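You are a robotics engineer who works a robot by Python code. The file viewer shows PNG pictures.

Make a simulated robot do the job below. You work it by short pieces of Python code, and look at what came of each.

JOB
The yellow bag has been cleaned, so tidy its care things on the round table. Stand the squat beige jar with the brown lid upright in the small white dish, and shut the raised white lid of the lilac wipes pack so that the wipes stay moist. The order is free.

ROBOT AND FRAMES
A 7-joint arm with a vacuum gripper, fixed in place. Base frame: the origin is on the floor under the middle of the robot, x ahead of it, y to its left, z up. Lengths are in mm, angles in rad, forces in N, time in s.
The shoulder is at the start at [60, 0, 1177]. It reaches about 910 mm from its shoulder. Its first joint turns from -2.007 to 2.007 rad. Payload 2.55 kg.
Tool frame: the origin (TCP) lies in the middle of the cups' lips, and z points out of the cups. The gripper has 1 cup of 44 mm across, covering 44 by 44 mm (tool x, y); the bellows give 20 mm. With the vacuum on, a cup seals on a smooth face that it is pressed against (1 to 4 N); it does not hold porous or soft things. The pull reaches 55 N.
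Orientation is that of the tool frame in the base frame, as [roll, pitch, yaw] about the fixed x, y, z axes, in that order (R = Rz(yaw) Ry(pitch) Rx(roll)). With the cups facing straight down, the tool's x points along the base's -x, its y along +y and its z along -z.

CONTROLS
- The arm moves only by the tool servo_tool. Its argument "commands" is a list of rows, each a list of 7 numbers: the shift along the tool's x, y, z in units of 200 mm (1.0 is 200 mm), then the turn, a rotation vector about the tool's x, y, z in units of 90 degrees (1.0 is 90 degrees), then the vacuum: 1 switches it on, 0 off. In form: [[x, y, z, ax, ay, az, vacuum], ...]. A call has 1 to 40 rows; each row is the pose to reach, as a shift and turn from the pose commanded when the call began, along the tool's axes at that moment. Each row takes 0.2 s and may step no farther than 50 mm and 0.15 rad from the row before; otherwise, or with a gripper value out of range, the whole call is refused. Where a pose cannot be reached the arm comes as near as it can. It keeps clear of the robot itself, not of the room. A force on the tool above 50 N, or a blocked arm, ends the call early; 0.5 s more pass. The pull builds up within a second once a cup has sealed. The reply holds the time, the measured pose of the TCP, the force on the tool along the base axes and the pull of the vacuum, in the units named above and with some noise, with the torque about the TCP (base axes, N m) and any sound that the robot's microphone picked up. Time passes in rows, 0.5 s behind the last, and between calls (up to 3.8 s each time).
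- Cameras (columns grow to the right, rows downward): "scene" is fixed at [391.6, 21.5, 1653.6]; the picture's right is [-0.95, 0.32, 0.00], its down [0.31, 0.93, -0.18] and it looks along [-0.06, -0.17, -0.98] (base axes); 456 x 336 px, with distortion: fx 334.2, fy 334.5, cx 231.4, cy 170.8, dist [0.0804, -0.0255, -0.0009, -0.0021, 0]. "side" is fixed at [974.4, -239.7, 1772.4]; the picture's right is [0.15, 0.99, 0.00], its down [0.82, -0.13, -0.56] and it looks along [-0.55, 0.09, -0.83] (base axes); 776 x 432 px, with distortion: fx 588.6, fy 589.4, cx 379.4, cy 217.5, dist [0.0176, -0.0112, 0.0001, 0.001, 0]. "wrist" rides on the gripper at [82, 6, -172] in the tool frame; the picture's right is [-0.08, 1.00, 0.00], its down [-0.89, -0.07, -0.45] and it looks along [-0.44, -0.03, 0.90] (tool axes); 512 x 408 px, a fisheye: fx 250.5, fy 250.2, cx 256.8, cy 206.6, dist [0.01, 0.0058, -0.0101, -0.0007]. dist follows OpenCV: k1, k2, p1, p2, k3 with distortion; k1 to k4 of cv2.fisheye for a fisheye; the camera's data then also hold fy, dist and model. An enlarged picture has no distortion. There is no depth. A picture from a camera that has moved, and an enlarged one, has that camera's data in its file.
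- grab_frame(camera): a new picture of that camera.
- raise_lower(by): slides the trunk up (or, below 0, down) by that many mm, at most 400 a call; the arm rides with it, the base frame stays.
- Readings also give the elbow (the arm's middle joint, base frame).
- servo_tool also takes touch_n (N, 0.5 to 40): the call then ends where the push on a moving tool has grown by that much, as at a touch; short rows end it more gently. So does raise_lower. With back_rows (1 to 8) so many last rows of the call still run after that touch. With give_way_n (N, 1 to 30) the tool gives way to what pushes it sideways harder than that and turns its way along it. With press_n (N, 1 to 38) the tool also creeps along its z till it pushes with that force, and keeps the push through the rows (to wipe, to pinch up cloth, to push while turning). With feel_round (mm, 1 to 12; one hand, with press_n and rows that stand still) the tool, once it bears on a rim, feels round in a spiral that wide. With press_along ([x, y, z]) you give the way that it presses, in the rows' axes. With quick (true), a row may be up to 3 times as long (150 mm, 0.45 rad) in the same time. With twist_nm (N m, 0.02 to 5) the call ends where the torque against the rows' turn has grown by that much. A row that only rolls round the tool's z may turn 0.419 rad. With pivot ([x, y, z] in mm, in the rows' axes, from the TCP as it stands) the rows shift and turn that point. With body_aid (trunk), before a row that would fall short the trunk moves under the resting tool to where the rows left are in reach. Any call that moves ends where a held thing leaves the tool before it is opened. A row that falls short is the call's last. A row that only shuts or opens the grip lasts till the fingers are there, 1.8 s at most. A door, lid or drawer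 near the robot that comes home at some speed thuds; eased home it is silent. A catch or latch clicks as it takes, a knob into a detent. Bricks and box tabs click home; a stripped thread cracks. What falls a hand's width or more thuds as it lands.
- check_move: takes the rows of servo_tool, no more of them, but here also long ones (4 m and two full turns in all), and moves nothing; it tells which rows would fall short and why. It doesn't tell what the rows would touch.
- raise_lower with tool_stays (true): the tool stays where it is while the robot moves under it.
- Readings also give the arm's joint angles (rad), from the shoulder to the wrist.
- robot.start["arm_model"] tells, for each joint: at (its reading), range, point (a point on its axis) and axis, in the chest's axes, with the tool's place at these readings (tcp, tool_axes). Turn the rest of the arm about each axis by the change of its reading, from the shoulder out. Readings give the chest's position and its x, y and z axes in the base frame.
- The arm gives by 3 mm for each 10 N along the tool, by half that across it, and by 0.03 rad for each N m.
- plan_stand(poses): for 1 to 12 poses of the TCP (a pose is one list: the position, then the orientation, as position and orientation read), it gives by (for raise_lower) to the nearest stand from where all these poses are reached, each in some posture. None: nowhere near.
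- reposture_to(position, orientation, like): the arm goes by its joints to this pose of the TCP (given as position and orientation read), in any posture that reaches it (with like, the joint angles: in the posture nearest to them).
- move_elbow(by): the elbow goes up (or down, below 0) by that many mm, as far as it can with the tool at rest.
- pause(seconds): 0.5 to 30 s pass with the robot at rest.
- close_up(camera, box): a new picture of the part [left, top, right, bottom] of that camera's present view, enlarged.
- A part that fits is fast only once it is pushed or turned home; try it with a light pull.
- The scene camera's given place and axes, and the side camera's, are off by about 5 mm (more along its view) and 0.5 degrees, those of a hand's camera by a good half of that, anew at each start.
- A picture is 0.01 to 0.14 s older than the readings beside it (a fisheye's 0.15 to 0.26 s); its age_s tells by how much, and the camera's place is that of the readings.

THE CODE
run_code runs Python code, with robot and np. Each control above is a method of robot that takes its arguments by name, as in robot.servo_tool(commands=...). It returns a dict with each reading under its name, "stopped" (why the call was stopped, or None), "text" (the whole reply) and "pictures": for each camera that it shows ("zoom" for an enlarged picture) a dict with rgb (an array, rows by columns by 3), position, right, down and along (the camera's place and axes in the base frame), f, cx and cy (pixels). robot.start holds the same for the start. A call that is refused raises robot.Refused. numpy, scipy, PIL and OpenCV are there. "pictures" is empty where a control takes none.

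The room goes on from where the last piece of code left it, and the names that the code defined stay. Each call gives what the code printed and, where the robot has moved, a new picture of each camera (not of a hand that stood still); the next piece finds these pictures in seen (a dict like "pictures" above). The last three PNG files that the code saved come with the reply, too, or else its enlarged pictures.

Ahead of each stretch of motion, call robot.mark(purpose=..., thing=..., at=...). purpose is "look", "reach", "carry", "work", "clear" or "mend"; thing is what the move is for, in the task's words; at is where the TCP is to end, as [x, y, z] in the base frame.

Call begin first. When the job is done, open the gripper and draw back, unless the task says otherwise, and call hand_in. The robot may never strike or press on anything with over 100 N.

Request:
begin()

```text
The code runs in /workdir/runs/start0.
time: 0.0
position: [269.0, -449.4, 867.7]
orientation: [3.141, 0.0, 3.14]
contact_force: [0.3, -0.3, 0.6]
torque: [0.03, 0.04, 0.03]
pull: 0.1
joint angles: [1.134, 0.812, 0.084, 1.522, 0.0, 0.724, -1.134]
elbow: [165.4, -236.0, 1353.4]
trunk travel left (down, up): [-729.0, 261.0]
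chest position: [0.8, -0.5, 1176.5]
chest axes: [[1.0, 0.0002, -0.0002], [-0.0002, 1.0, 0.0008], [0.0002, -0.0008, 1.0]]
at 0 s; pictures: scene, wrist, side
```

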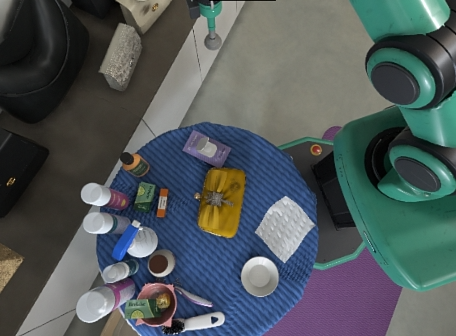

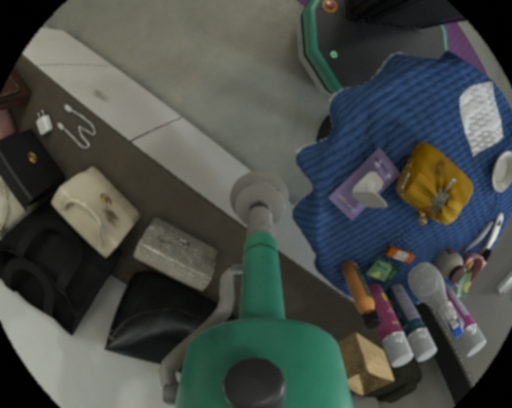

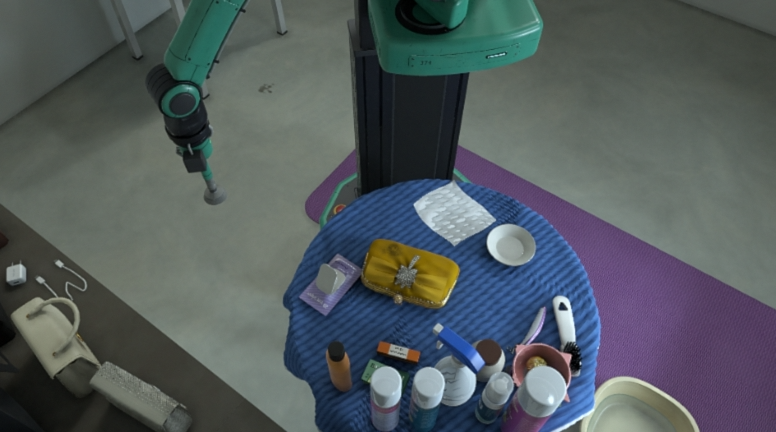

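```python
import cv2, json
from PIL import Image
print({k:v for k,v in robot.start.items() if k not in ('pictures',)})
for c,p in robot.start['pictures'].items():
    print(c,{k:v for k,v in p.items() if k!='rgb'})
Z={}
def zoom(name,cam,box):
    r=robot.close_up(camera=cam,box=box)
    p=r['pictures']['zoom']; Z[name]=p
    Image.fromarray(p['rgb']).save(name+'.png')
    print(name,p['rgb'].shape,{k:v for k,v in p.items() if k!='rgb'})
    return p
zoom('sc_w','scene',[172,118,242,178])
zoom('si_w','side',[290,245,370,325])
zoom('wr_w','wrist',[320,140,410,230])
```

```text
{'stopped': None, 'text': 'time: 0.0\nposition: [269.0, -449.4, 867.7]\norientation: [3.141, 0.0, 3.14]\ncontact_force: [0.3, -0.3, 0.6]\ntorque: [0.03, 0.04, 0.03]\npull: 0.1\njoint angles: [1.134, 0.812, 0.084, 1.522, 0.0, 0.724, -1.134]\nelbow: [165.4, -236.0, 1353.4]\ntrunk travel left (down, up): [-729.0, 261.0]\nchest position: [0.8, -0.5, 1176.5]\nchest axes: [[1.0, 0.0002, -0.0002], [-0.0002, 1.0, 0.0008], [0.0002, -0.0008, 1.0]]', 'time': 0.0, 'position': [269.0, -449.4, 867.7], 'orientation': [3.141, 0.0, 3.14], 'contact_force': [0.3, -0.3, 0.6], 'torque': [0.03, 0.04, 0.03], 'pull': 0.1, 'joint angles': [1.134, 0.812, 0.084, 1.522, 0.0, 0.724, -1.134], 'elbow': [165.4, -236.0, 1353.4], 'trunk travel left (down, up)': [-729.0, 261.0], 'chest position': [0.8, -0.5, 1176.5], 'chest axes': [[1.0, 0.0002, -0.0002], [-0.0002, 1.0, 0.0008], [0.0002, -0.0008, 1.0]], 'arm_model': {'at': [1.13411, 0.81245, 0.08308, 1.52105, -0.00052, 0.72501, -1.13377], 'range': [[-1.95477, 1.95477], [-0.31416, 2.70526], [-0.45379, 1.65806], [0.03491, 2.56563], [-2.86234, 2.86234], [-2.00713, 0.95993], [-3.00197, 3.00197]], 'point': [[59.8, 0.9, -99.8], [59.8, 1.0, 0.2], [107.9, -102.1, 108.2], [169.1, -233.3, 178.5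], [208.9, -318.4, 126.5], [269.2, -447.7, -34.3], [269.2, -447.8, -104.3]], 'axis': [[0.0002, -0.0008, -1.0], [0.9062, 0.423, -0.0002], [0.9062, 0.423, -0.0002], [0.9062, 0.423, -0.0002], [0.2806, -0.6015, -0.7479], [0.906, 0.4233, -0.0005], [-0.0001, -0.001, -1.0]], 'slides': [False, False, False, False, False, False, False], 'tcp': [269.2, -448.0, -307.3], 'tool_axes': [[-1.0, 0.0, 0.0001], [0.0, 1.0, -0.001], [-0.0001, -0.001, -1.0]]}}
scene {'position': array([ 391.6,   21.5, 1653.6]), 'right': array([-0.9476,  0.3196,  0.    ]), 'down': array([ 0.3141,  0.9315, -0.1834]), 'along': array([-0.0586, -0.1738, -0.983 ]), 'f': 334.2, 'cx': 231.4, 'cy': 170.8, 'fy': 334.5, 'dist': array([ 0.0804, -0.0255, -0.0009, -0.0021,  0.    ]), 'model': 'radial', 'age_s': 0.056}
wrist {'position': array([ 187.3, -441.9, 1040. ]), 'right': array([0.0798, 0.9968, 0.001 ]), 'down': array([ 0.8931, -0.0719,  0.4441]), 'along': array([ 0.4428, -0.0345, -0.896 ]), 'f': 250.5, 'cx': 256.8, 'cy': 206.6, 'fy': 250.2, 'dist': array([ 0.01  ,  0.0058, -0.0101, -0.0007]), 'model': 'fisheye', 'age_s': 0.24}
side {'position': array([ 974.4, -239.7, 1772.4]), 'right': array([0.1533, 0.9882, 0.    ]), 'down': array([ 0.8216, -0.1274, -0.5556]), 'along': array([-0.5491,  0.0852, -0.8314]), 'f': 588.6, 'cx': 379.4, 'cy': 217.5, 'fy': 589.4, 'dist': array([ 0.0176, -0.0112,  0.0001,  0.001 ,  0.    ]), 'model': 'radial', 'age_s': 0.035}
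sc_w (334, 456, 3) {'position': array([ 391.6,   21.5, 1653.6]), 'right': array([-0.9476,  0.3196,  0.    ]), 'down': array([ 0.3141,  0.9315, -0.1834]), 'along': array([-0.0586, -0.1738, -0.983 ]), 'f': 1866.1, 'cx': 363.5, 'cy': 293.9, 'age_s': 0.056}
si_w (436, 776, 3) {'position': array([ 974.4, -239.7, 1772.4]), 'right': array([0.1533, 0.9882, 0.    ]), 'down': array([ 0.8216, -0.1274, -0.5556]), 'along': array([-0.5491,  0.0852, -0.8314]), 'f': 3214.1, 'cx': 657.6, 'cy': -149.9, 'age_s': 0.035}
wr_w (512, 512, 3) {'position': array([ 187.3, -441.9, 1040. ]), 'right': array([0.0798, 0.9968, 0.001 ]), 'down': array([ 0.8931, -0.0719,  0.4441]), 'along': array([ 0.4428, -0.0345, -0.896 ]), 'f': 1114.7, 'cx': -288.1, 'cy': 370.1, 'age_s': 0.24}
at 0 s; pictures: sc_w.png, si_w.png, wr_w.png
```

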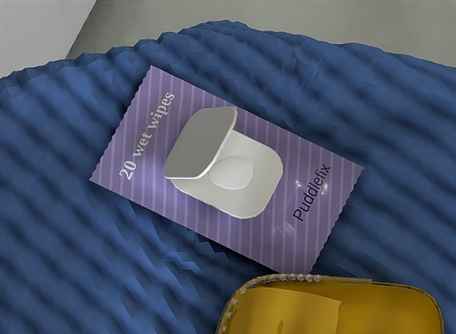

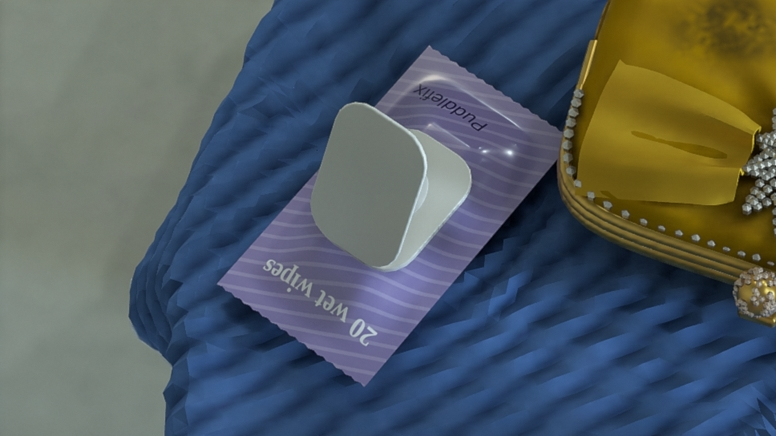

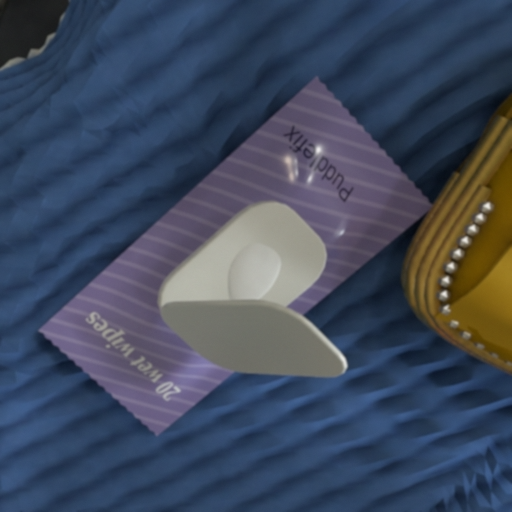

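```python
zoom('sc_j','scene',[120,230,200,290])
zoom('si_j','side',[430,320,560,400])
zoom('wr_j','wrist',[410,225,490,305])
```

```text
sc_j (334, 456, 3) {'position': array([ 391.6,   21.5, 1653.6]), 'right': array([-0.9476,  0.3196,  0.    ]), 'down': array([ 0.3141,  0.9315, -0.1834]), 'along': array([-0.0586, -0.1738, -0.983 ]), 'f': 1878.8, 'cx': 624.3, 'cy': -329.1, 'age_s': 0.056}
si_j (436, 776, 3) {'position': array([ 974.4, -239.7, 1772.4]), 'right': array([0.1533, 0.9882, 0.    ]), 'down': array([ 0.8216, -0.1274, -0.5556]), 'along': array([-0.5491,  0.0852, -0.8314]), 'f': 3214.1, 'cx': -241.4, 'cy': -557.4, 'age_s': 0.035}
wr_j (512, 512, 3) {'position': array([ 187.3, -441.9, 1040. ]), 'right': array([0.0798, 0.9968, 0.001 ]), 'down': array([ 0.8931, -0.0719,  0.4441]), 'along': array([ 0.4428, -0.0345, -0.896 ]), 'f': 679.3, 'cx': -475.1, 'cy': 18.7, 'age_s': 0.24}
at 0 s; pictures: sc_j.png, si_j.png, wr_j.png
```

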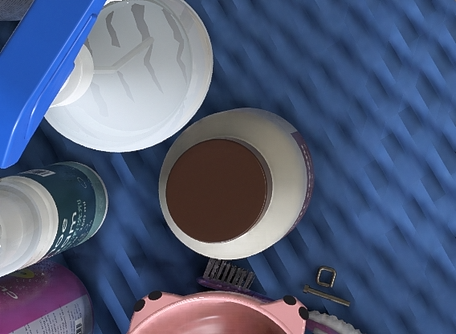

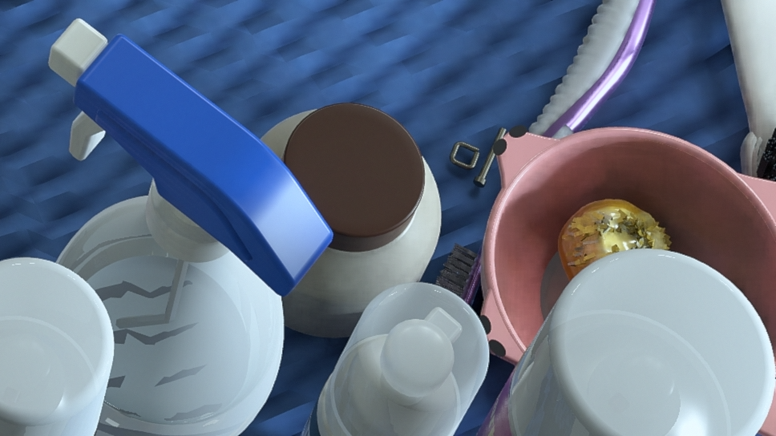

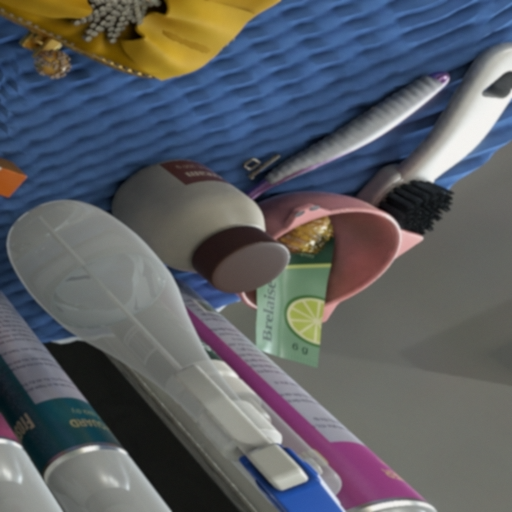

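```python
zoom('sc_d','scene',[222,248,298,304])
zoom('si_d','side',[447,209,577,281])
zoom('wr_d','wrist',[450,135,512,205])
```

```text
sc_d (334, 456, 3) {'position': array([ 391.6,   21.5, 1653.6]), 'right': array([-0.9476,  0.3196,  0.    ]), 'down': array([ 0.3141,  0.9315, -0.1834]), 'along': array([-0.0586, -0.1738, -0.983 ]), 'f': 2016.8, 'cx': 56.2, 'cy': -461.6, 'age_s': 0.056}
si_d (436, 776, 3) {'position': array([ 974.4, -239.7, 1772.4]), 'right': array([0.1533, 0.9882, 0.    ]), 'down': array([ 0.8216, -0.1274, -0.5556]), 'along': array([-0.5491,  0.0852, -0.8314]), 'f': 3527.0, 'cx': -405.0, 'cy': 53.5, 'age_s': 0.035}
wr_d (512, 512, 3) {'position': array([ 187.3, -441.9, 1040. ]), 'right': array([0.0798, 0.9968, 0.001 ]), 'down': array([ 0.8931, -0.0719,  0.4441]), 'along': array([ 0.4428, -0.0345, -0.896 ]), 'f': 698.0, 'cx': -672.7, 'cy': 424.9, 'age_s': 0.24}
at 0 s; pictures: sc_d.png, si_d.png, wr_d.png
```

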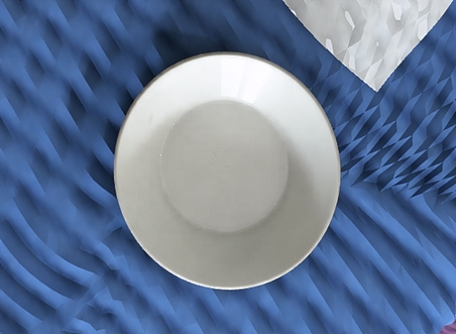

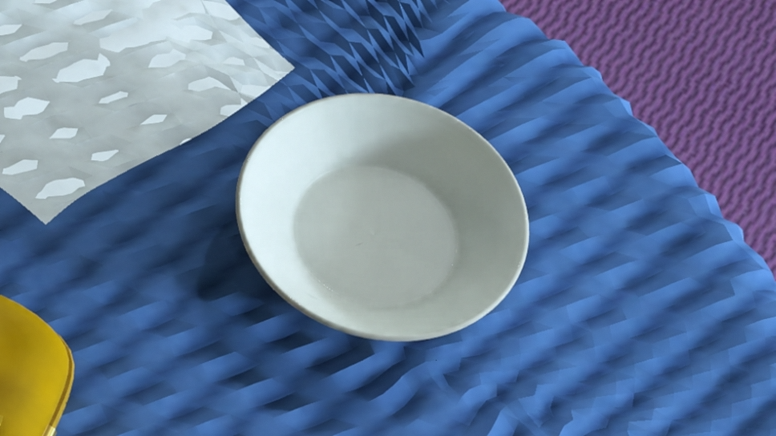

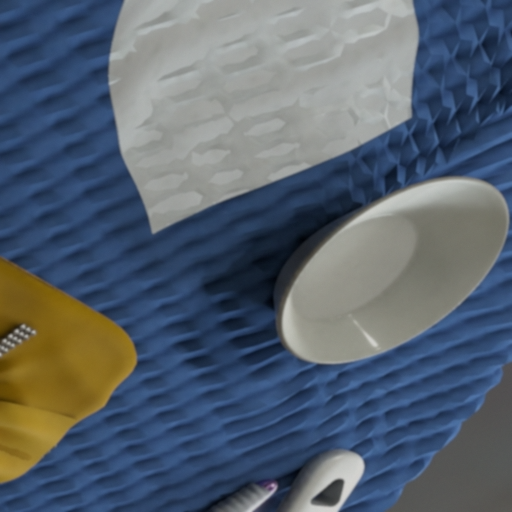

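```python
def ray(p,u,v):
    if 'dist' in p:
        K=np.array([[p['f'],0,p['cx']],[0,p['fy'],p['cy']],[0,0,1]])
        pt=np.array([[[u,v]]],float)
        if p['model']=='fisheye': x,y=cv2.fisheye.undistortPoints(pt,K,np.array(p['dist']))[0,0]
        else: x,y=cv2.undistortPoints(pt,K,np.array(p['dist']))[0,0]
    else:
        x=(u-p['cx'])/p['f']; y=(v-p['cy'])/p['f']
    d=x*p['right']+y*p['down']+p['along']
    return np.array(p['position'],float),d/np.linalg.norm(d)
def proj(p,X):
    X=np.atleast_2d(X)-p['position']
    c=np.stack([X@p['right'],X@p['down'],X@p['along']],1)
    if 'dist' in p:
        K=np.array([[p['f'],0,p['cx']],[0,p['fy'],p['cy']],[0,0,1]])
        if p['model']=='fisheye': return cv2.fisheye.projectPoints(c[None],np.zeros(3),np.zeros(3),K,np.array(p['dist']))[0][0]
        return cv2.projectPoints(c,np.zeros(3),np.zeros(3),K,np.array(p['dist']))[0][:,0]
    return np.stack([c[:,0]/c[:,2]*p['f']+p['cx'],c[:,1]/c[:,2]*p['f']+p['cy']],1)
def tri(obs):
    A=np.zeros((3,3));b=np.zeros(3);rs=[]
    for n,u,v in obs:
        o,d=ray(Z[n],u,v);M=np.eye(3)-np.outer(d,d);A+=M;b+=M@o;rs.append((o,M))
    X=np.linalg.solve(A,b)
    return X.round(1),[round(float(np.linalg.norm(M@(X-o))),1) for o,M in rs]
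def onz(n,u,v,z):
    o,d=ray(Z[n],u,v);return o+d*(z-o[2])/d[2]
for c,p in robot.start['pictures'].items(): Z[c+'0']=p
F={
'pA':[('sc_w',151,65),('si_w',217,284),('wr_w',39,331)],
'pB':[('sc_w',89,180),('si_w',364,386),('wr_w',157,435)],
'pC':[('sc_w',364,167),('si_w',430,45),('wr_w',317,76)],
'pD':[('sc_w',308,276),('si_w',566,134),('wr_w',433,206)],
'jar':[('sc_j',216,190.5),('si_j',354.5,169.5),('wr_j',255,265)],
'cloth':[('sc_d',377,92),('si_d',294,68),('wr_d',411,118)],
'cloth2':[('si_d',46,224),('wr_d',152,234)],
'dish':[('sc_d',227,171),('si_d',382,217),('wr_d',390,271)],
'dishb':[('sc_d',225,166),('si_d',376,238),('wr_d',356,267)],
'buckle':[('sc_j',326,277),('si_j',465,155),('wr_j',252,164)],
}
for k,o in F.items(): print(k,tri(o), tri(o[:2]))
```

```text
pA (array([ 394.4, -324.6,  621.4]), [9.1, 2.9, 7.3]) (array([ 402.2, -322.3,  640.8]), [1.8, 1.8])
pB (array([ 447.8, -271.2,  622.4]), [9.3, 3.6, 7.2]) (array([ 454.7, -269.7,  642.5]), [2.5, 2.5])
pC (array([ 298. , -228.5,  623.2]), [8.6, 1.7, 8.1]) (array([ 306.8, -228.2,  638.5]), [1.9, 1.9])
pD (array([ 349.7, -178.2,  627.2]), [7.1, 2.0, 7.1]) (array([ 356.2, -179.1,  638.7]), [1.9, 1.9])
jar (array([599.4,  34.8, 692.9]), [9.6, 5.0, 8.1]) (array([603.8,  30.6, 709.1]), [4.3, 4.3])
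cloth (array([261. , 152.7, 617.9]), [7.5, 3.8, 6.9]) (array([267.8, 149.6, 627. ]), [4.1, 4.1])
cloth2 (array([311.2,  39.6, 615.7]), [3.4, 3.4]) (array([311.2,  39.6, 615.7]), [3.4, 3.4])
dish (array([343.6, 161.8, 637.5]), [8.8, 4.5, 8.2]) (array([351. , 157.6, 649.1]), [4.6, 4.6])
dishb (array([344. , 161.6, 623.4]), [7.9, 4.1, 7.6]) (array([350.7, 157.8, 633.5]), [4.1, 4.1])
buckle (array([574.5,  95.6, 617.3]), [9.1, 5.0, 6.2]) (array([578.6,  91.5, 634.7]), [4.6, 4.6])
at 0 s; pictures: none, as the robot has not moved
```

```python
zoom('sc_t','scene',[175,5,251,61])
zoom('si_t','side',[150,140,280,212])
zoom('wr_t','wrist',[215,160,305,250])
tcp=np.array(robot.start['position'])
for n in ['sc_t','si_t','wr_t']: print(n,proj(Z[n],tcp))
```

```text
sc_t (334, 456, 3) {'position': array([ 391.6,   21.5, 1653.6]), 'right': array([-0.9476,  0.3196,  0.    ]), 'down': array([ 0.3141,  0.9315, -0.1834]), 'along': array([-0.0586, -0.1738, -0.983 ]), 'f': 2027.5, 'cx': 337.4, 'cy': 988.9, 'age_s': 0.056}
si_t (436, 776, 3) {'position': array([ 974.4, -239.7, 1772.4]), 'right': array([0.1533, 0.9882, 0.    ]), 'down': array([ 0.8216, -0.1274, -0.5556]), 'along': array([-0.5491,  0.0852, -0.8314]), 'f': 3520.3, 'cx': 1370.2, 'cy': 465.8, 'age_s': 0.035}
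wr_t (512, 512, 3) {'position': array([ 187.3, -441.9, 1040. ]), 'right': array([0.0798, 0.9968, 0.001 ]), 'down': array([ 0.8931, -0.0719,  0.4441]), 'along': array([ 0.4428, -0.0345, -0.896 ]), 'f': 1391.0, 'cx': 237.2, 'cy': 265.1, 'age_s': 0.24}
sc_t [[256.62658516 205.21828849]]
si_t [[380.41957295 308.27813591]]
wr_t [[228.97251546 243.13668979]]
at 0 s; pictures: sc_t.png, si_t.png, wr_t.png
```

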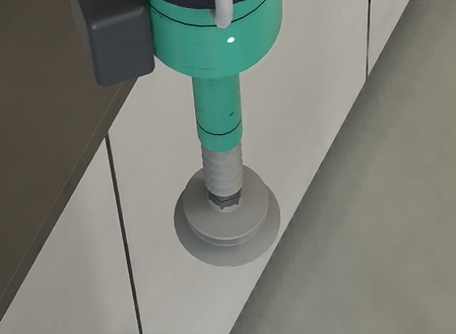

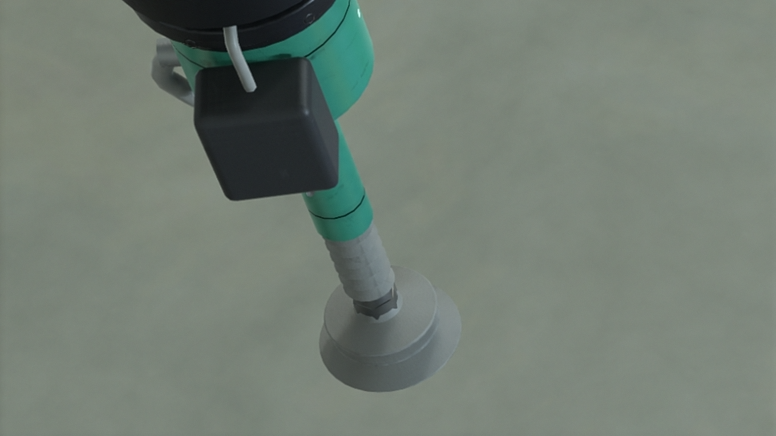

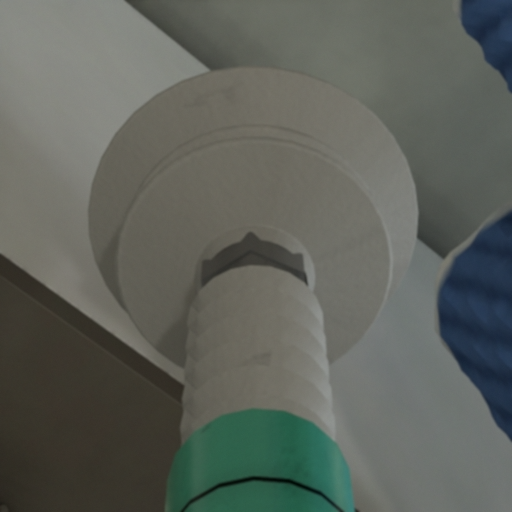

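```python
def show(name,scale=2,pts=None,out=None,grid=False):
    im=cv2.resize(Z[name]['rgb'],None,fx=scale,fy=scale,interpolation=cv2.INTER_CUBIC)
    if pts is not None:
        for (u,v) in pts: cv2.circle(im,(int(round((u+.5)*scale-.5)),int(round((v+.5)*scale-.5))),2,(255,0,0),-1)
    Image.fromarray(im).save(out or name+'_s.png')
def zoomq(name,cam,box):
    r=robot.close_up(camera=cam,box=box)
    p=r['pictures']['zoom']; Z[name]=p
    Image.fromarray(p['rgb']).save(name+'.png'); return p
zoomq('sc_b','scene',[70,150,220,330])
zoomq('si_b','side',[310,290,600,432])
zoomq('wr_b','wrist',[335,230,500,375]);
```

```text
at 0 s; pictures: sc_b.png, si_b.png, wr_b.png
```

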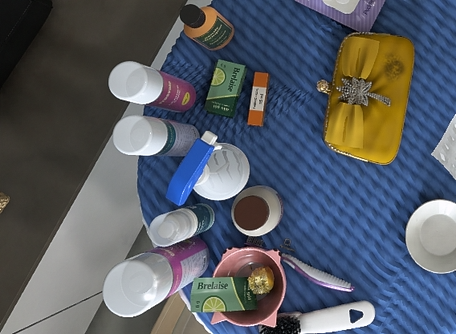

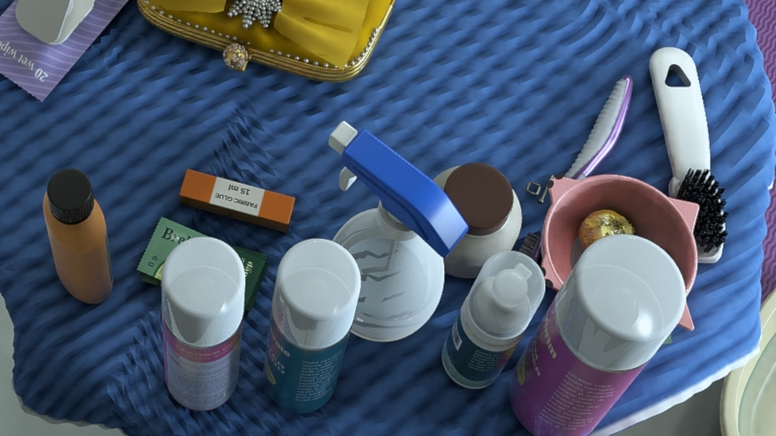

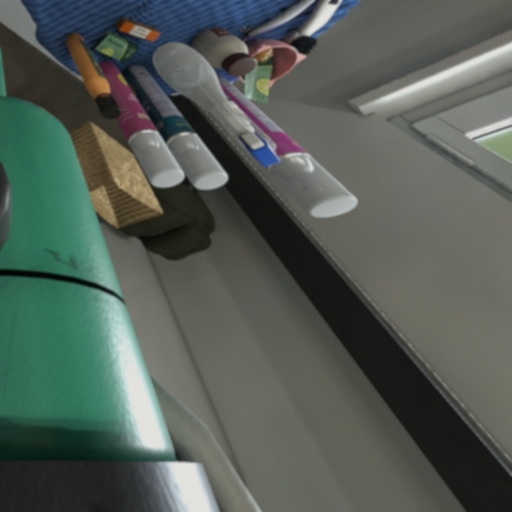

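```python
zoomq('si_g','side',[70,40,330,212])
zoomq('sc_g','scene',[150,0,270,80])
show('wrist0',2)
```

```text
at 0 s; pictures: si_g.png, sc_g.png, wrist0_s.png
```

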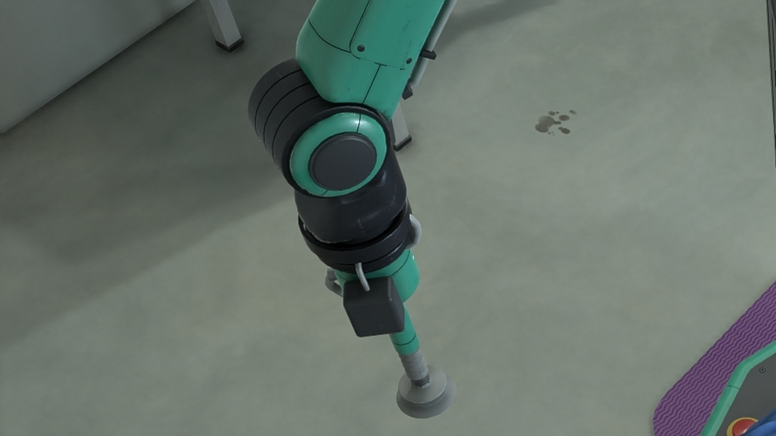

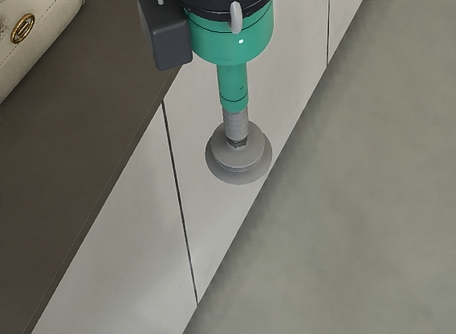

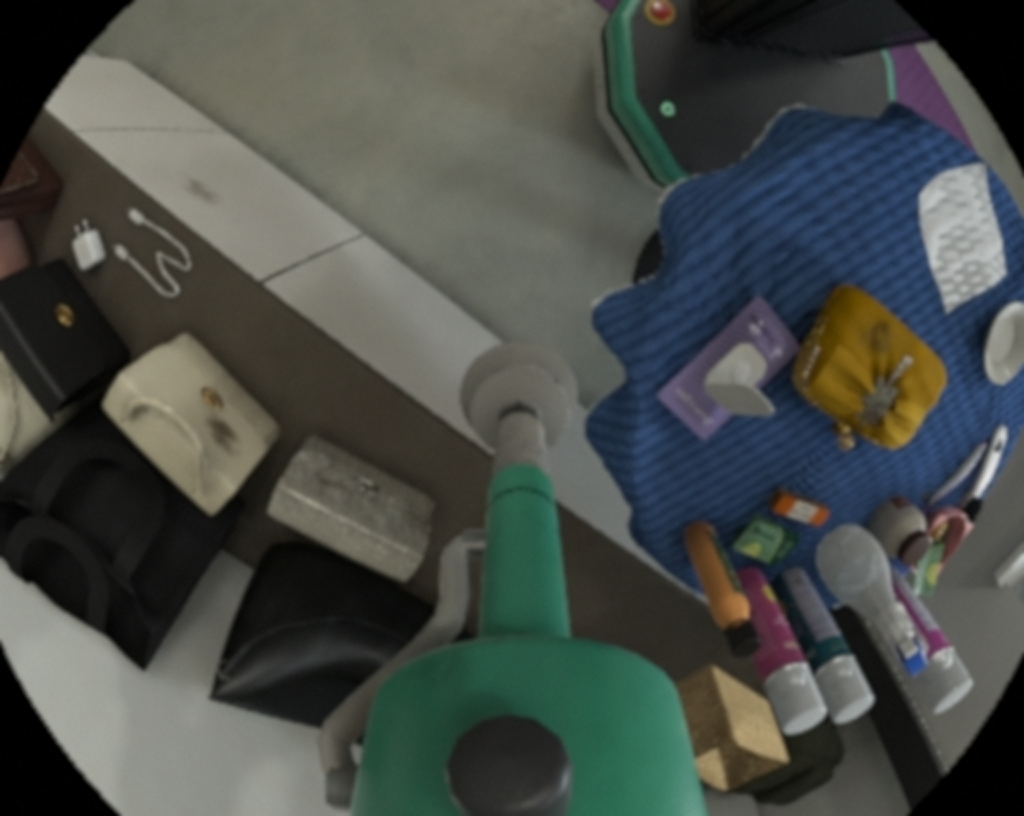

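```python
def mosaic(names,out):
    ims=[Z[n]['rgb'] for n in names];H=max(i.shape[0] for i in ims)
    Image.fromarray(np.hstack([np.pad(i,((0,H-i.shape[0]),(0,0),(0,0))) for i in ims])).save(out)
zoomq('sc_e','scene',[278,122,354,178]);zoomq('si_e','side',[275,175,405,247]);zoomq('wr_e','wrist',[300,0,370,70]);
```

```text
at 0 s; pictures: sc_e.png, si_e.png, wr_e.png
```

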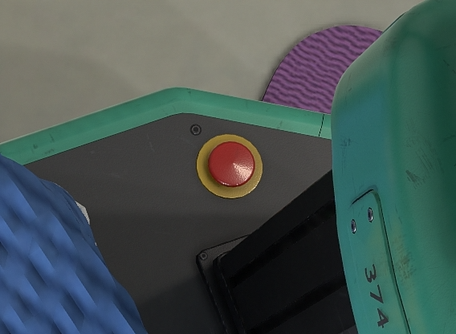

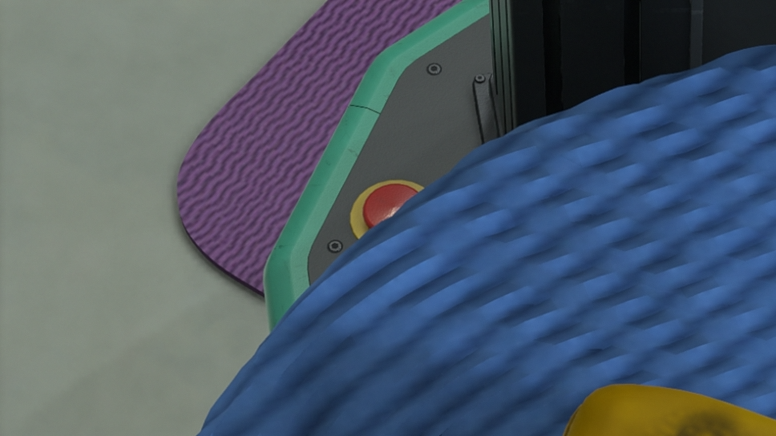

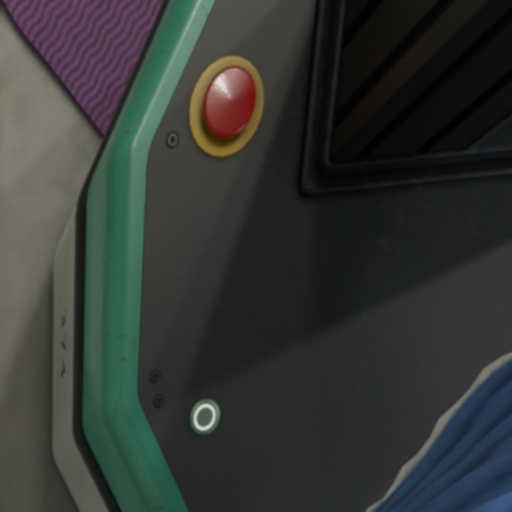

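```python
zoomq('sc_c','scene',[105,0,181,56]);zoomq('si_c','side',[0,290,160,390]);zoomq('wr_c','wrist',[85,165,165,245]);
```

```text
at 0 s; pictures: sc_c.png, si_c.png, wr_c.png
```

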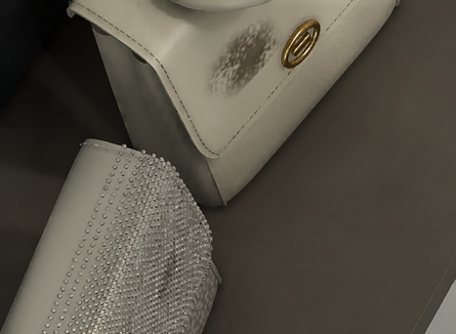

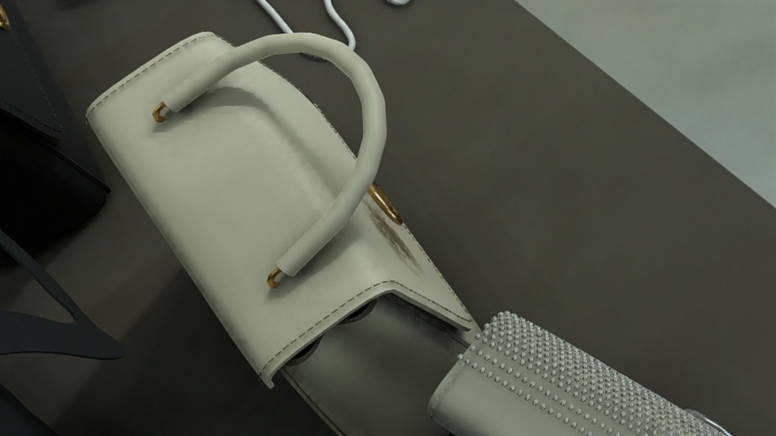

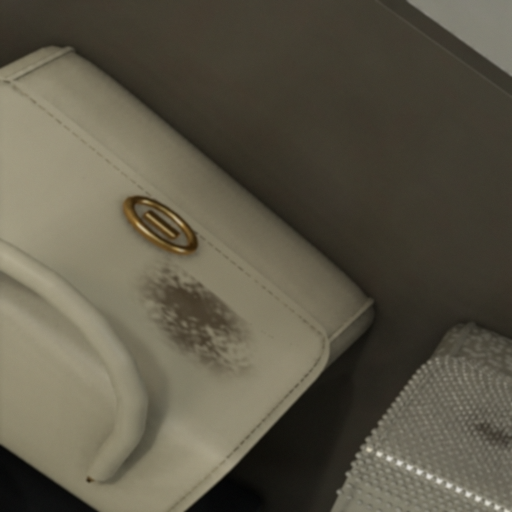

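```python
zoomq('sc_o','scene',[118,180,194,236]);zoomq('si_o','side',[340,310,470,382]);zoomq('wr_o','wrist',[365,230,425,290]);
```

```text
at 0 s; pictures: sc_o.png, si_o.png, wr_o.png
```

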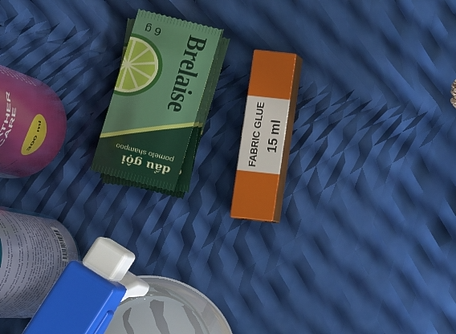

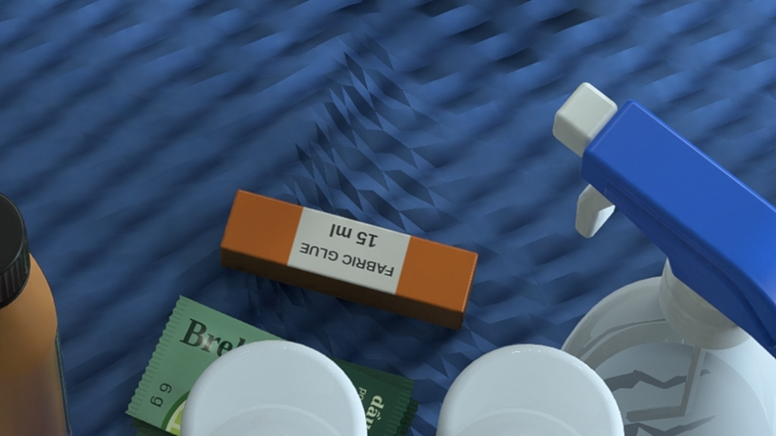

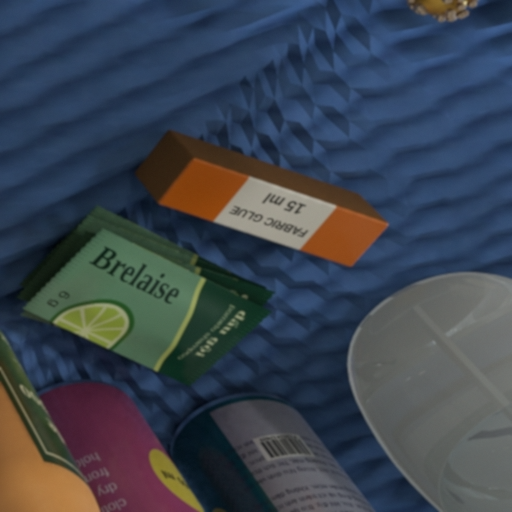

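```python
from scipy.spatial.transform import Rotation as Rot
from scipy.optimize import least_squares
def RT(r): return Rot.from_euler('xyz',r['orientation']).as_matrix(),np.array(r['position'],float)
def camof(n): return 'scene' if n.startswith('sc') else ('side' if n.startswith('si') else 'wrist')
CAL={c:np.zeros(6) for c in ['scene','side','wrist']}
def cam(n,cal=None):
    cal=cal or CAL
    p=dict(Z[n]);c=cal[camof(n)]
    R=np.stack([p['right'],p['down'],p['along']],1)
    R2=R@Rot.from_rotvec(c[3:]).as_matrix()
    p['position']=np.array(p['position'])+R@c[:3]
    p['right'],p['down'],p['along']=R2.T
    return p
def tri(obs,cal=None,raw=False):
    A=np.zeros((3,3));b=np.zeros(3);rs=[]
    for n,u,v in obs:
        o,d=ray(cam(n,cal),u,v);M=np.eye(3)-np.outer(d,d);A+=M;b+=M@o;rs.append((o,M))
    X=np.linalg.solve(A,b)
    if raw: return X,np.concatenate([M@(X-o) for o,M in rs])
    return X.round(1),[round(float(np.linalg.norm(M@(X-o))),1) for o,M in rs]
def onz(n,u,v,z,cal=None):
    o,d=ray(cam(n,cal),u,v);return o+d*(z-o[2])/d[2]
F.update({
'screw':[('sc_e',195.5,129.5),('si_e',335,246),('wr_e',172,139.5)],
'clasp':[('sc_c',301,43),('wr_c',161,224)],
'g1':[('sc_o',254,49),('si_o',220,247),('wr_o',158,203)],
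'g2':[('sc_o',297,53),('si_o',238,190),('wr_o',194,158)],
'g3':[('sc_o',274,221),('si_o',478,253),('wr_o',389,224)],
'g4':[('sc_o',231,217),('si_o',464,313),('wr_o',352,266)],
})
use=['pA','pB','pC','jar','cloth','cloth2','buckle','screw','clasp','g1','g2','g3','g4','dishb']
rim={'sc_t':[(174,220),(227,266),(281,219),(190,253),(265,252),(180,197),(274,196)],
'si_t':[(319,343),(380,392),(461,325),(340,381),(430,376),(450,298),(452,354)],
'wr_t':[(88,215),(250,67),(418,215),(130,118),(372,116),(100,272),(407,268)]}
R0,t0=RT(robot.start)
def rimres(cal,rad):
    out=[]
    for n,pts in rim.items():
        for u,v in pts:
            X=onz(n,u,v,t0[2],cal);out.append(np.linalg.norm(X[:2]-t0[:2])-rad)
    return np.array(out)
def unpack(x): return {'scene':x[:6],'side':x[6:12],'wrist':x[12:18]}
sig=np.array([4,4,7,.007,.007,.007]*2+[2.5,2.5,3.5,.004,.004,.004])
def res(x):
    cal=unpack(x)
    r=[x[:18]/sig,rimres(cal,x[18])/0.5,[(x[18]-22)/0.5]]
    for k in use: r.append(tri(F[k],cal,True)[1]/0.5)
    return np.concatenate(r)
s=least_squares(res,np.r_[np.zeros(18),22],x_scale=np.r_[sig,1])
CAL=unpack(s.x);print(s.cost,{k:v.round(4) for k,v in CAL.items()},s.x[18])
print(rimres(CAL,s.x[18]).round(1))
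for k,o in F.items(): print(k,tri(o))
```

```text
27.17559849335808 {'scene': array([ 1.5800e+00, -2.9750e+00,  7.5684e+00,  5.3000e-03,  1.1200e-02,
        3.1000e-03]), 'side': array([-1.5900e-02, -1.3700e+00, -4.4665e+00,  4.6000e-03, -1.7000e-03,
        4.8000e-03]), 'wrist': array([-2.9984e+00,  2.0148e+00, -3.7460e-01, -2.8000e-03, -9.0000e-04,
       -1.7000e-03])} 22.4363681359895
[ 0.  -0.1  0.2  0.1  0.  -0.3 -0.3  0.1  0.1 -0.   0.  -0.1 -0.1 -0.1
  0.1  0.2  0.3  0.  -0.1  0.   0.2]
pA (array([ 386.5, -327.7,  629.3]), [0.1, 0.1, 0.1])
pB (array([ 439.5, -274.9,  629.2]), [0.4, 0.3, 0.2])
pC (array([ 291.4, -232. ,  629.7]), [0.2, 0.3, 0.1])
pD (array([ 342.8, -182.2,  633.3]), [1.4, 0.8, 0.8])
jar (array([591.7,  29.2, 695.9]), [1.2, 0.9, 2.0])
cloth (array([255.6, 148.2, 621.6]), [0.5, 0.3, 0.6])
cloth2 (array([310. ,  35.1, 621. ]), [0.5, 0.5])
dish (array([337.9, 156.9, 641.1]), [0.9, 0.7, 1.2])
dishb (array([338.3, 156.6, 627. ]), [0.1, 0.6, 0.6])
buckle (array([567.1,  89.6, 620.9]), [0.2, 0.3, 0.5])
screw (array([ -72.9, -233.5,  251.9]), [0.2, 0.2, 0.3])
clasp (array([ 374.5, -814.3,  571.5]), [0.2, 0.2])
g1 (array([ 535.6, -180.4,  636.8]), [0.1, 0.2, 0.2])
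g2 (array([ 516. , -171.3,  636.7]), [0.4, 0.3, 0.3])
g3 (array([551.5, -94.5, 636.8]), [0.5, 0.3, 0.7])
g4 (array([ 571.1, -103.1,  636.4]), [0.3, 0.2, 0.4])
at 0 s; pictures: none, as the robot has not moved
```

```python
def fitcircle(obs,x0):
    def r(x):
        return [np.linalg.norm(onz(n,u,v,x[2])[:2]-x[:2])-x[3] for n,pts in obs.items() for u,v in pts]
    s=least_squares(r,x0);return s.x.round(1),np.abs(s.fun).max().round(2)
jl={'sc_j':[(166,192),(216,138),(267,190),(216,243),(180,155),(252,154),(252,227),(180,228)],
'si_j':[(284,160),(347,103),(425,178),(360,236),(303,120),(402,127),(408,218)],
'wr_j':[(288,255),(262,241),(240,289),(221,273),(270,281)]}
print('jar lid',fitcircle(jl,[590,29,696,25]))
dr={'sc_d':[(114,171),(227,52),(341,171),(227,290)],'si_d':[(236,205),(362,93),(529,230),(402,341)],'wr_d':[(509,215),(455,177),(330,364),(280,320)]}
print('dish rim',fitcircle(dr,[338,157,641,55]))
db={'sc_d':[(161,166),(225,99),(289,166),(225,233)],'si_d':[(294,232),(368,166),(459,244),(385,309)]}
print('dish bottom',fitcircle(db,[338,157,627,33]))
print('nozzle',tri([('sc_o',109,257),('si_o',585,111),('wr_j',283,468)]))
print('head back',tri([('sc_j',2,166),('si_j',332,235)]))
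print('can pink',tri([('sc_b',127,81),('si_b',203,278),('wr_b',168,177)]))
print('can teal',tri([('sc_b',130,135),('si_b',319,279),('wr_b',211,180)]))
print('can big',tri([('sc_b',125,292),('si_b',631,288),('wr_b',334,206)]))
print('foam',tri([('sc_b',165,231),('si_b',511,281)]))
print('orange',tri([('sc_b',190,15),('si_b',69,188)]))
print('bowl ear',tri([('sc_j',290,299),('si_j',500,147)]))
print('valve box',tri([('sc_t',154,70),('si_t',337,186)]),tri([('sc_t',100,85),('si_t',337,186)]))
show('sc_w',3);show('si_w',2);show('wr_w',2)
```

```text
jar lid (array([591.9,  28.9, 696. ,  24. ]), np.float64(4.55))
dish rim (array([338.7, 155.8, 643.8,  54.4]), np.float64(0.68))
dish bottom (array([338.2, 156.5, 626.8,  31.3]), np.float64(0.37))
nozzle (array([586.3, -80.3, 829.3]), [0.6, 0.5, 0.4])
head back (array([652.3, -12.3, 809.7]), [0.2, 0.2])
can pink (array([ 665.9, -183.4,  833.2]), [0.9, 1.0, 1.3])
can teal (array([ 678.5, -114.6,  834.4]), [1.6, 0.9, 1.3])
can big (array([720.4,  64.2, 856.5]), [3.4, 2.5, 2.3])
foam (array([684.2,  11.8, 788.8]), [1.1, 1.1])
orange (array([ 576.7, -258.2,  784.4]), [0.9, 0.9])
bowl ear (array([580.1,  91.4, 661.5]), [0.2, 0.2])
valve box (array([ 295.3, -442.6,  979.2]), [4.5, 4.5]) (array([ 315.8, -434.1,  998.7]), [0.2, 0.2])
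at 0 s; pictures: sc_w_s.png, si_w_s.png, wr_w_s.png
```

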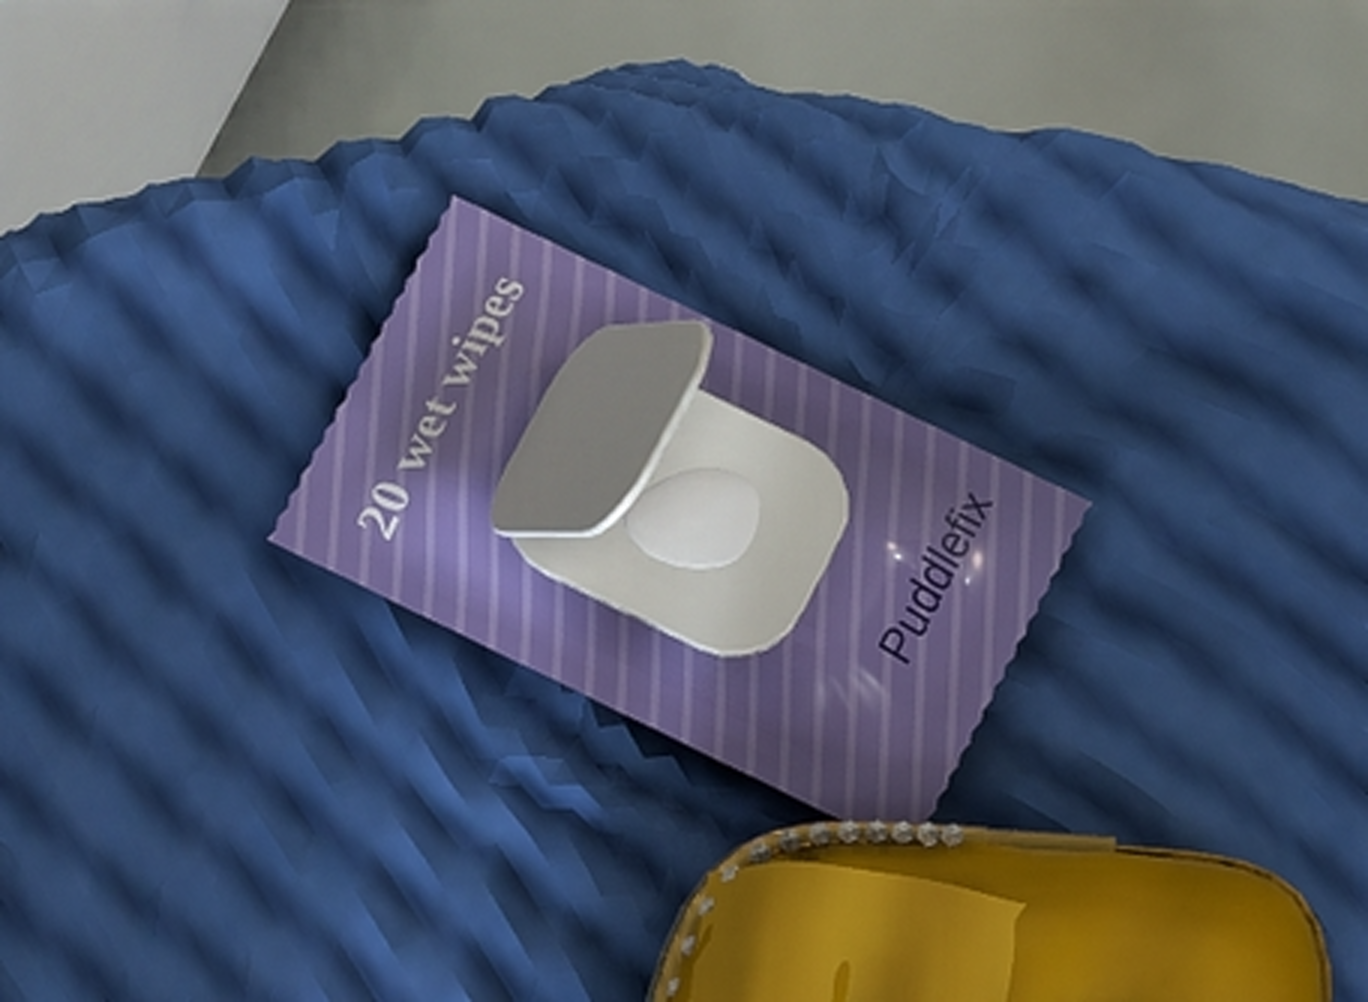

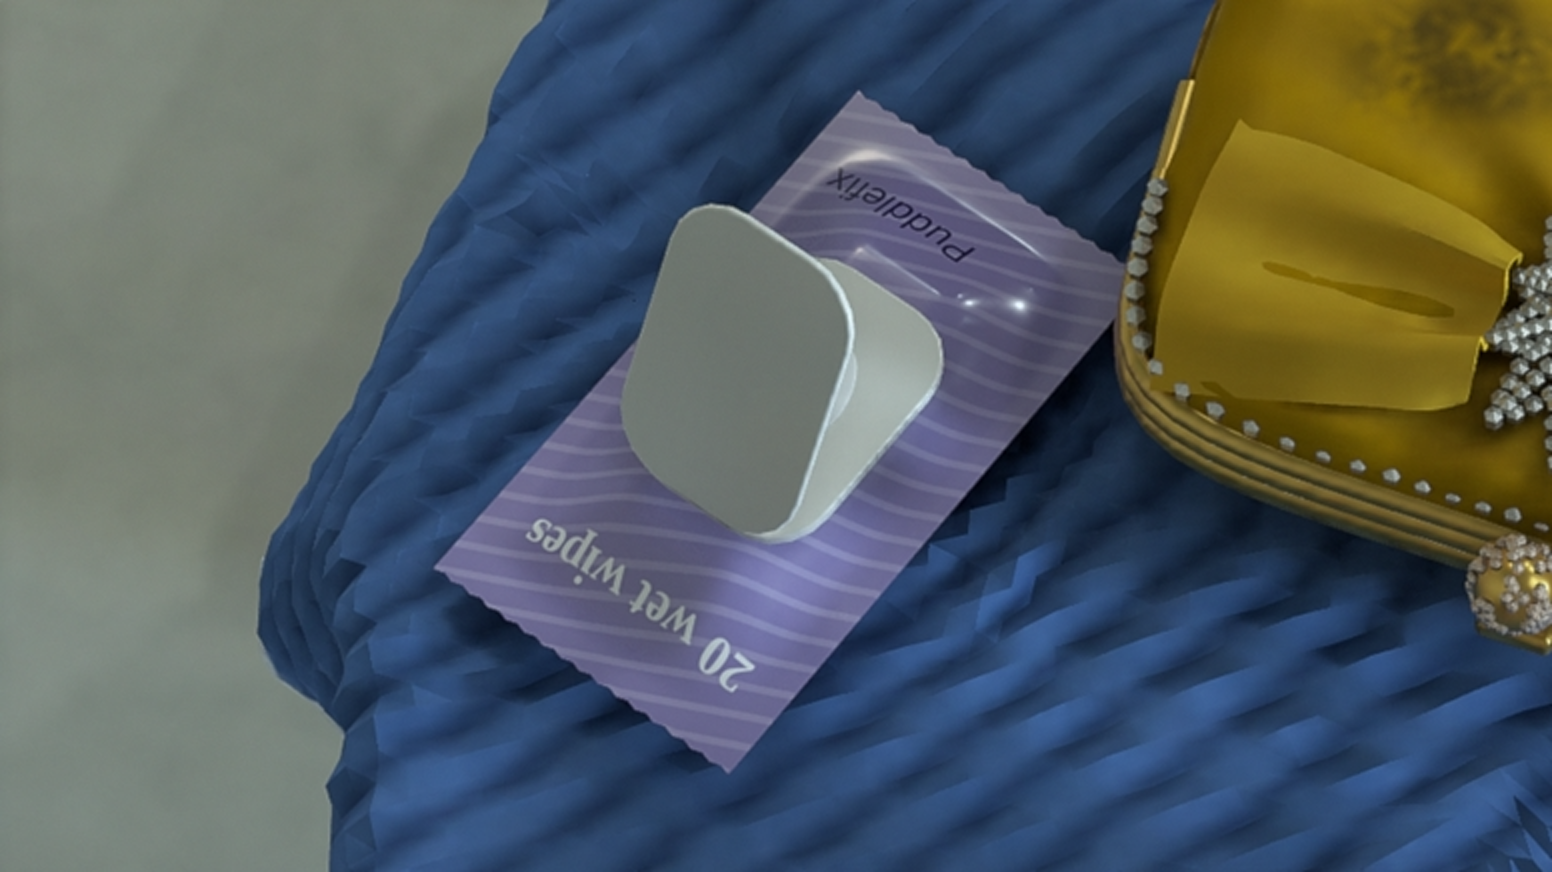

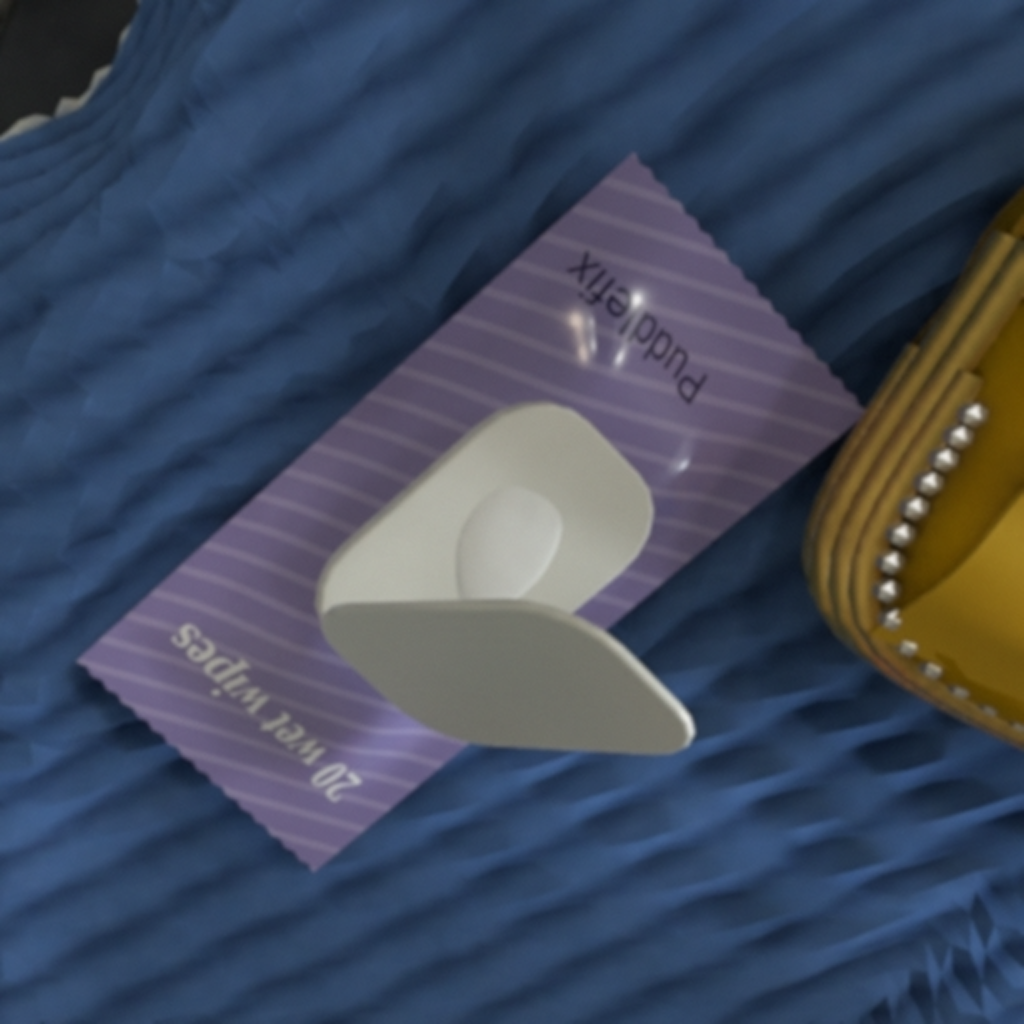

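```python
def sc(pts,s): return [((u+.5)/s-.5,(v+.5)/s-.5) for u,v in pts]
base_o={'sc_w':sc([(720,398),(770,423),(815,448),(848,500),(832,558),(800,620),(735,652),(660,625),(560,577)],3),
'si_w':sc([(860,272),(900,297),(940,350),(915,408),(870,462),(820,517)],2),
'wr_w':sc([(370,530),(440,467),(500,415),(545,404),(600,442),(640,485),(652,515),(630,565),(590,600)],2)}
lid_o={'sc_w':sc([(640,323),(690,322),(700,350),(660,425),(620,500),(590,529),(530,531),(493,510),(530,430),(570,358)],3),
'si_w':sc([(715,206),(770,233),(815,265),(847,320),(828,385),(800,480),(762,534),(700,507),(640,460),(621,400),(645,315),(668,242)],2),
'wr_w':sc([(400,608),(520,610),(590,634),(650,695),(686,738),(660,753),(560,749),(470,742),(400,705),(340,652)],2)}
def sdf(a,b,L,W,r):
    q=np.array([abs(a-L/2)-L/2+r,abs(b)-W/2+r]);return np.linalg.norm(np.maximum(q,0))+min(q.max(),0)-r
def wres(x):
    hx,hy,hz,yaw,L,W,r,th,off,sh=x
    H=np.array([hx,hy,hz]);u=np.array([np.cos(yaw),np.sin(yaw),0]);w=np.array([-np.sin(yaw),np.cos(yaw),0]);z=np.array([0,0,1.])
    out=[]
    for obs,t,o_,s_ in ((base_o,0,0,0),(lid_o,th,off,sh)):
        e=u*np.cos(t)+z*np.sin(t);nn=-u*np.sin(t)+z*np.cos(t);P=H+nn*o_+e*s_
        for n,pts in obs.items():
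            for a,b in pts:
                o,d=ray(cam(n),a,b);X=o+d*((P-o)@nn)/(d@nn)
                out.append(sdf((X-P)@e,(X-P)@w,L,W,r)*(max(abs(d@nn),.4)))
    return out+[(off-2)/3,sh/3]
s=least_squares(wres,[385,-273,642,2.35,55,44,12,1.3,2,0])
print(s.x.round(2),np.degrees(s.x[[3,7]]),np.abs(s.fun).max());WL=s.x
jl2={k:jl[k] for k in ('sc_j','si_j')};print(fitcircle(jl2,[590,29,696,25]))
a=np.linspace(0,2*np.pi,40)
c=fitcircle(jl2,[590,29,696,25])[0]
show('wr_j',2,proj(cam('wr_j'),np.c_[c[0]+c[3]*np.cos(a),c[1]+c[3]*np.sin(a),c[2]+0*a]))
P=np.vstack([np.c_[c[0]+r*np.cos(a),c[1]+r*np.sin(a),z+0*a] for r,z in [(c[3],c[2]),(37,665),(37,630)]])
show('sc_j',2,proj(cam('sc_j'),P));show('si_j',2,proj(cam('si_j'),P))
```

```text
[ 390.05 -278.89  640.36    2.35   65.06   43.34   13.5     1.05   -2.08
    5.53] [134.37566564  59.97996801] 1.8440901471464135
(array([592.4,  28.4, 696.3,  24.6]), np.float64(0.55))
at 0 s; pictures: wr_j_s.png, sc_j_s.png, si_j_s.png
```

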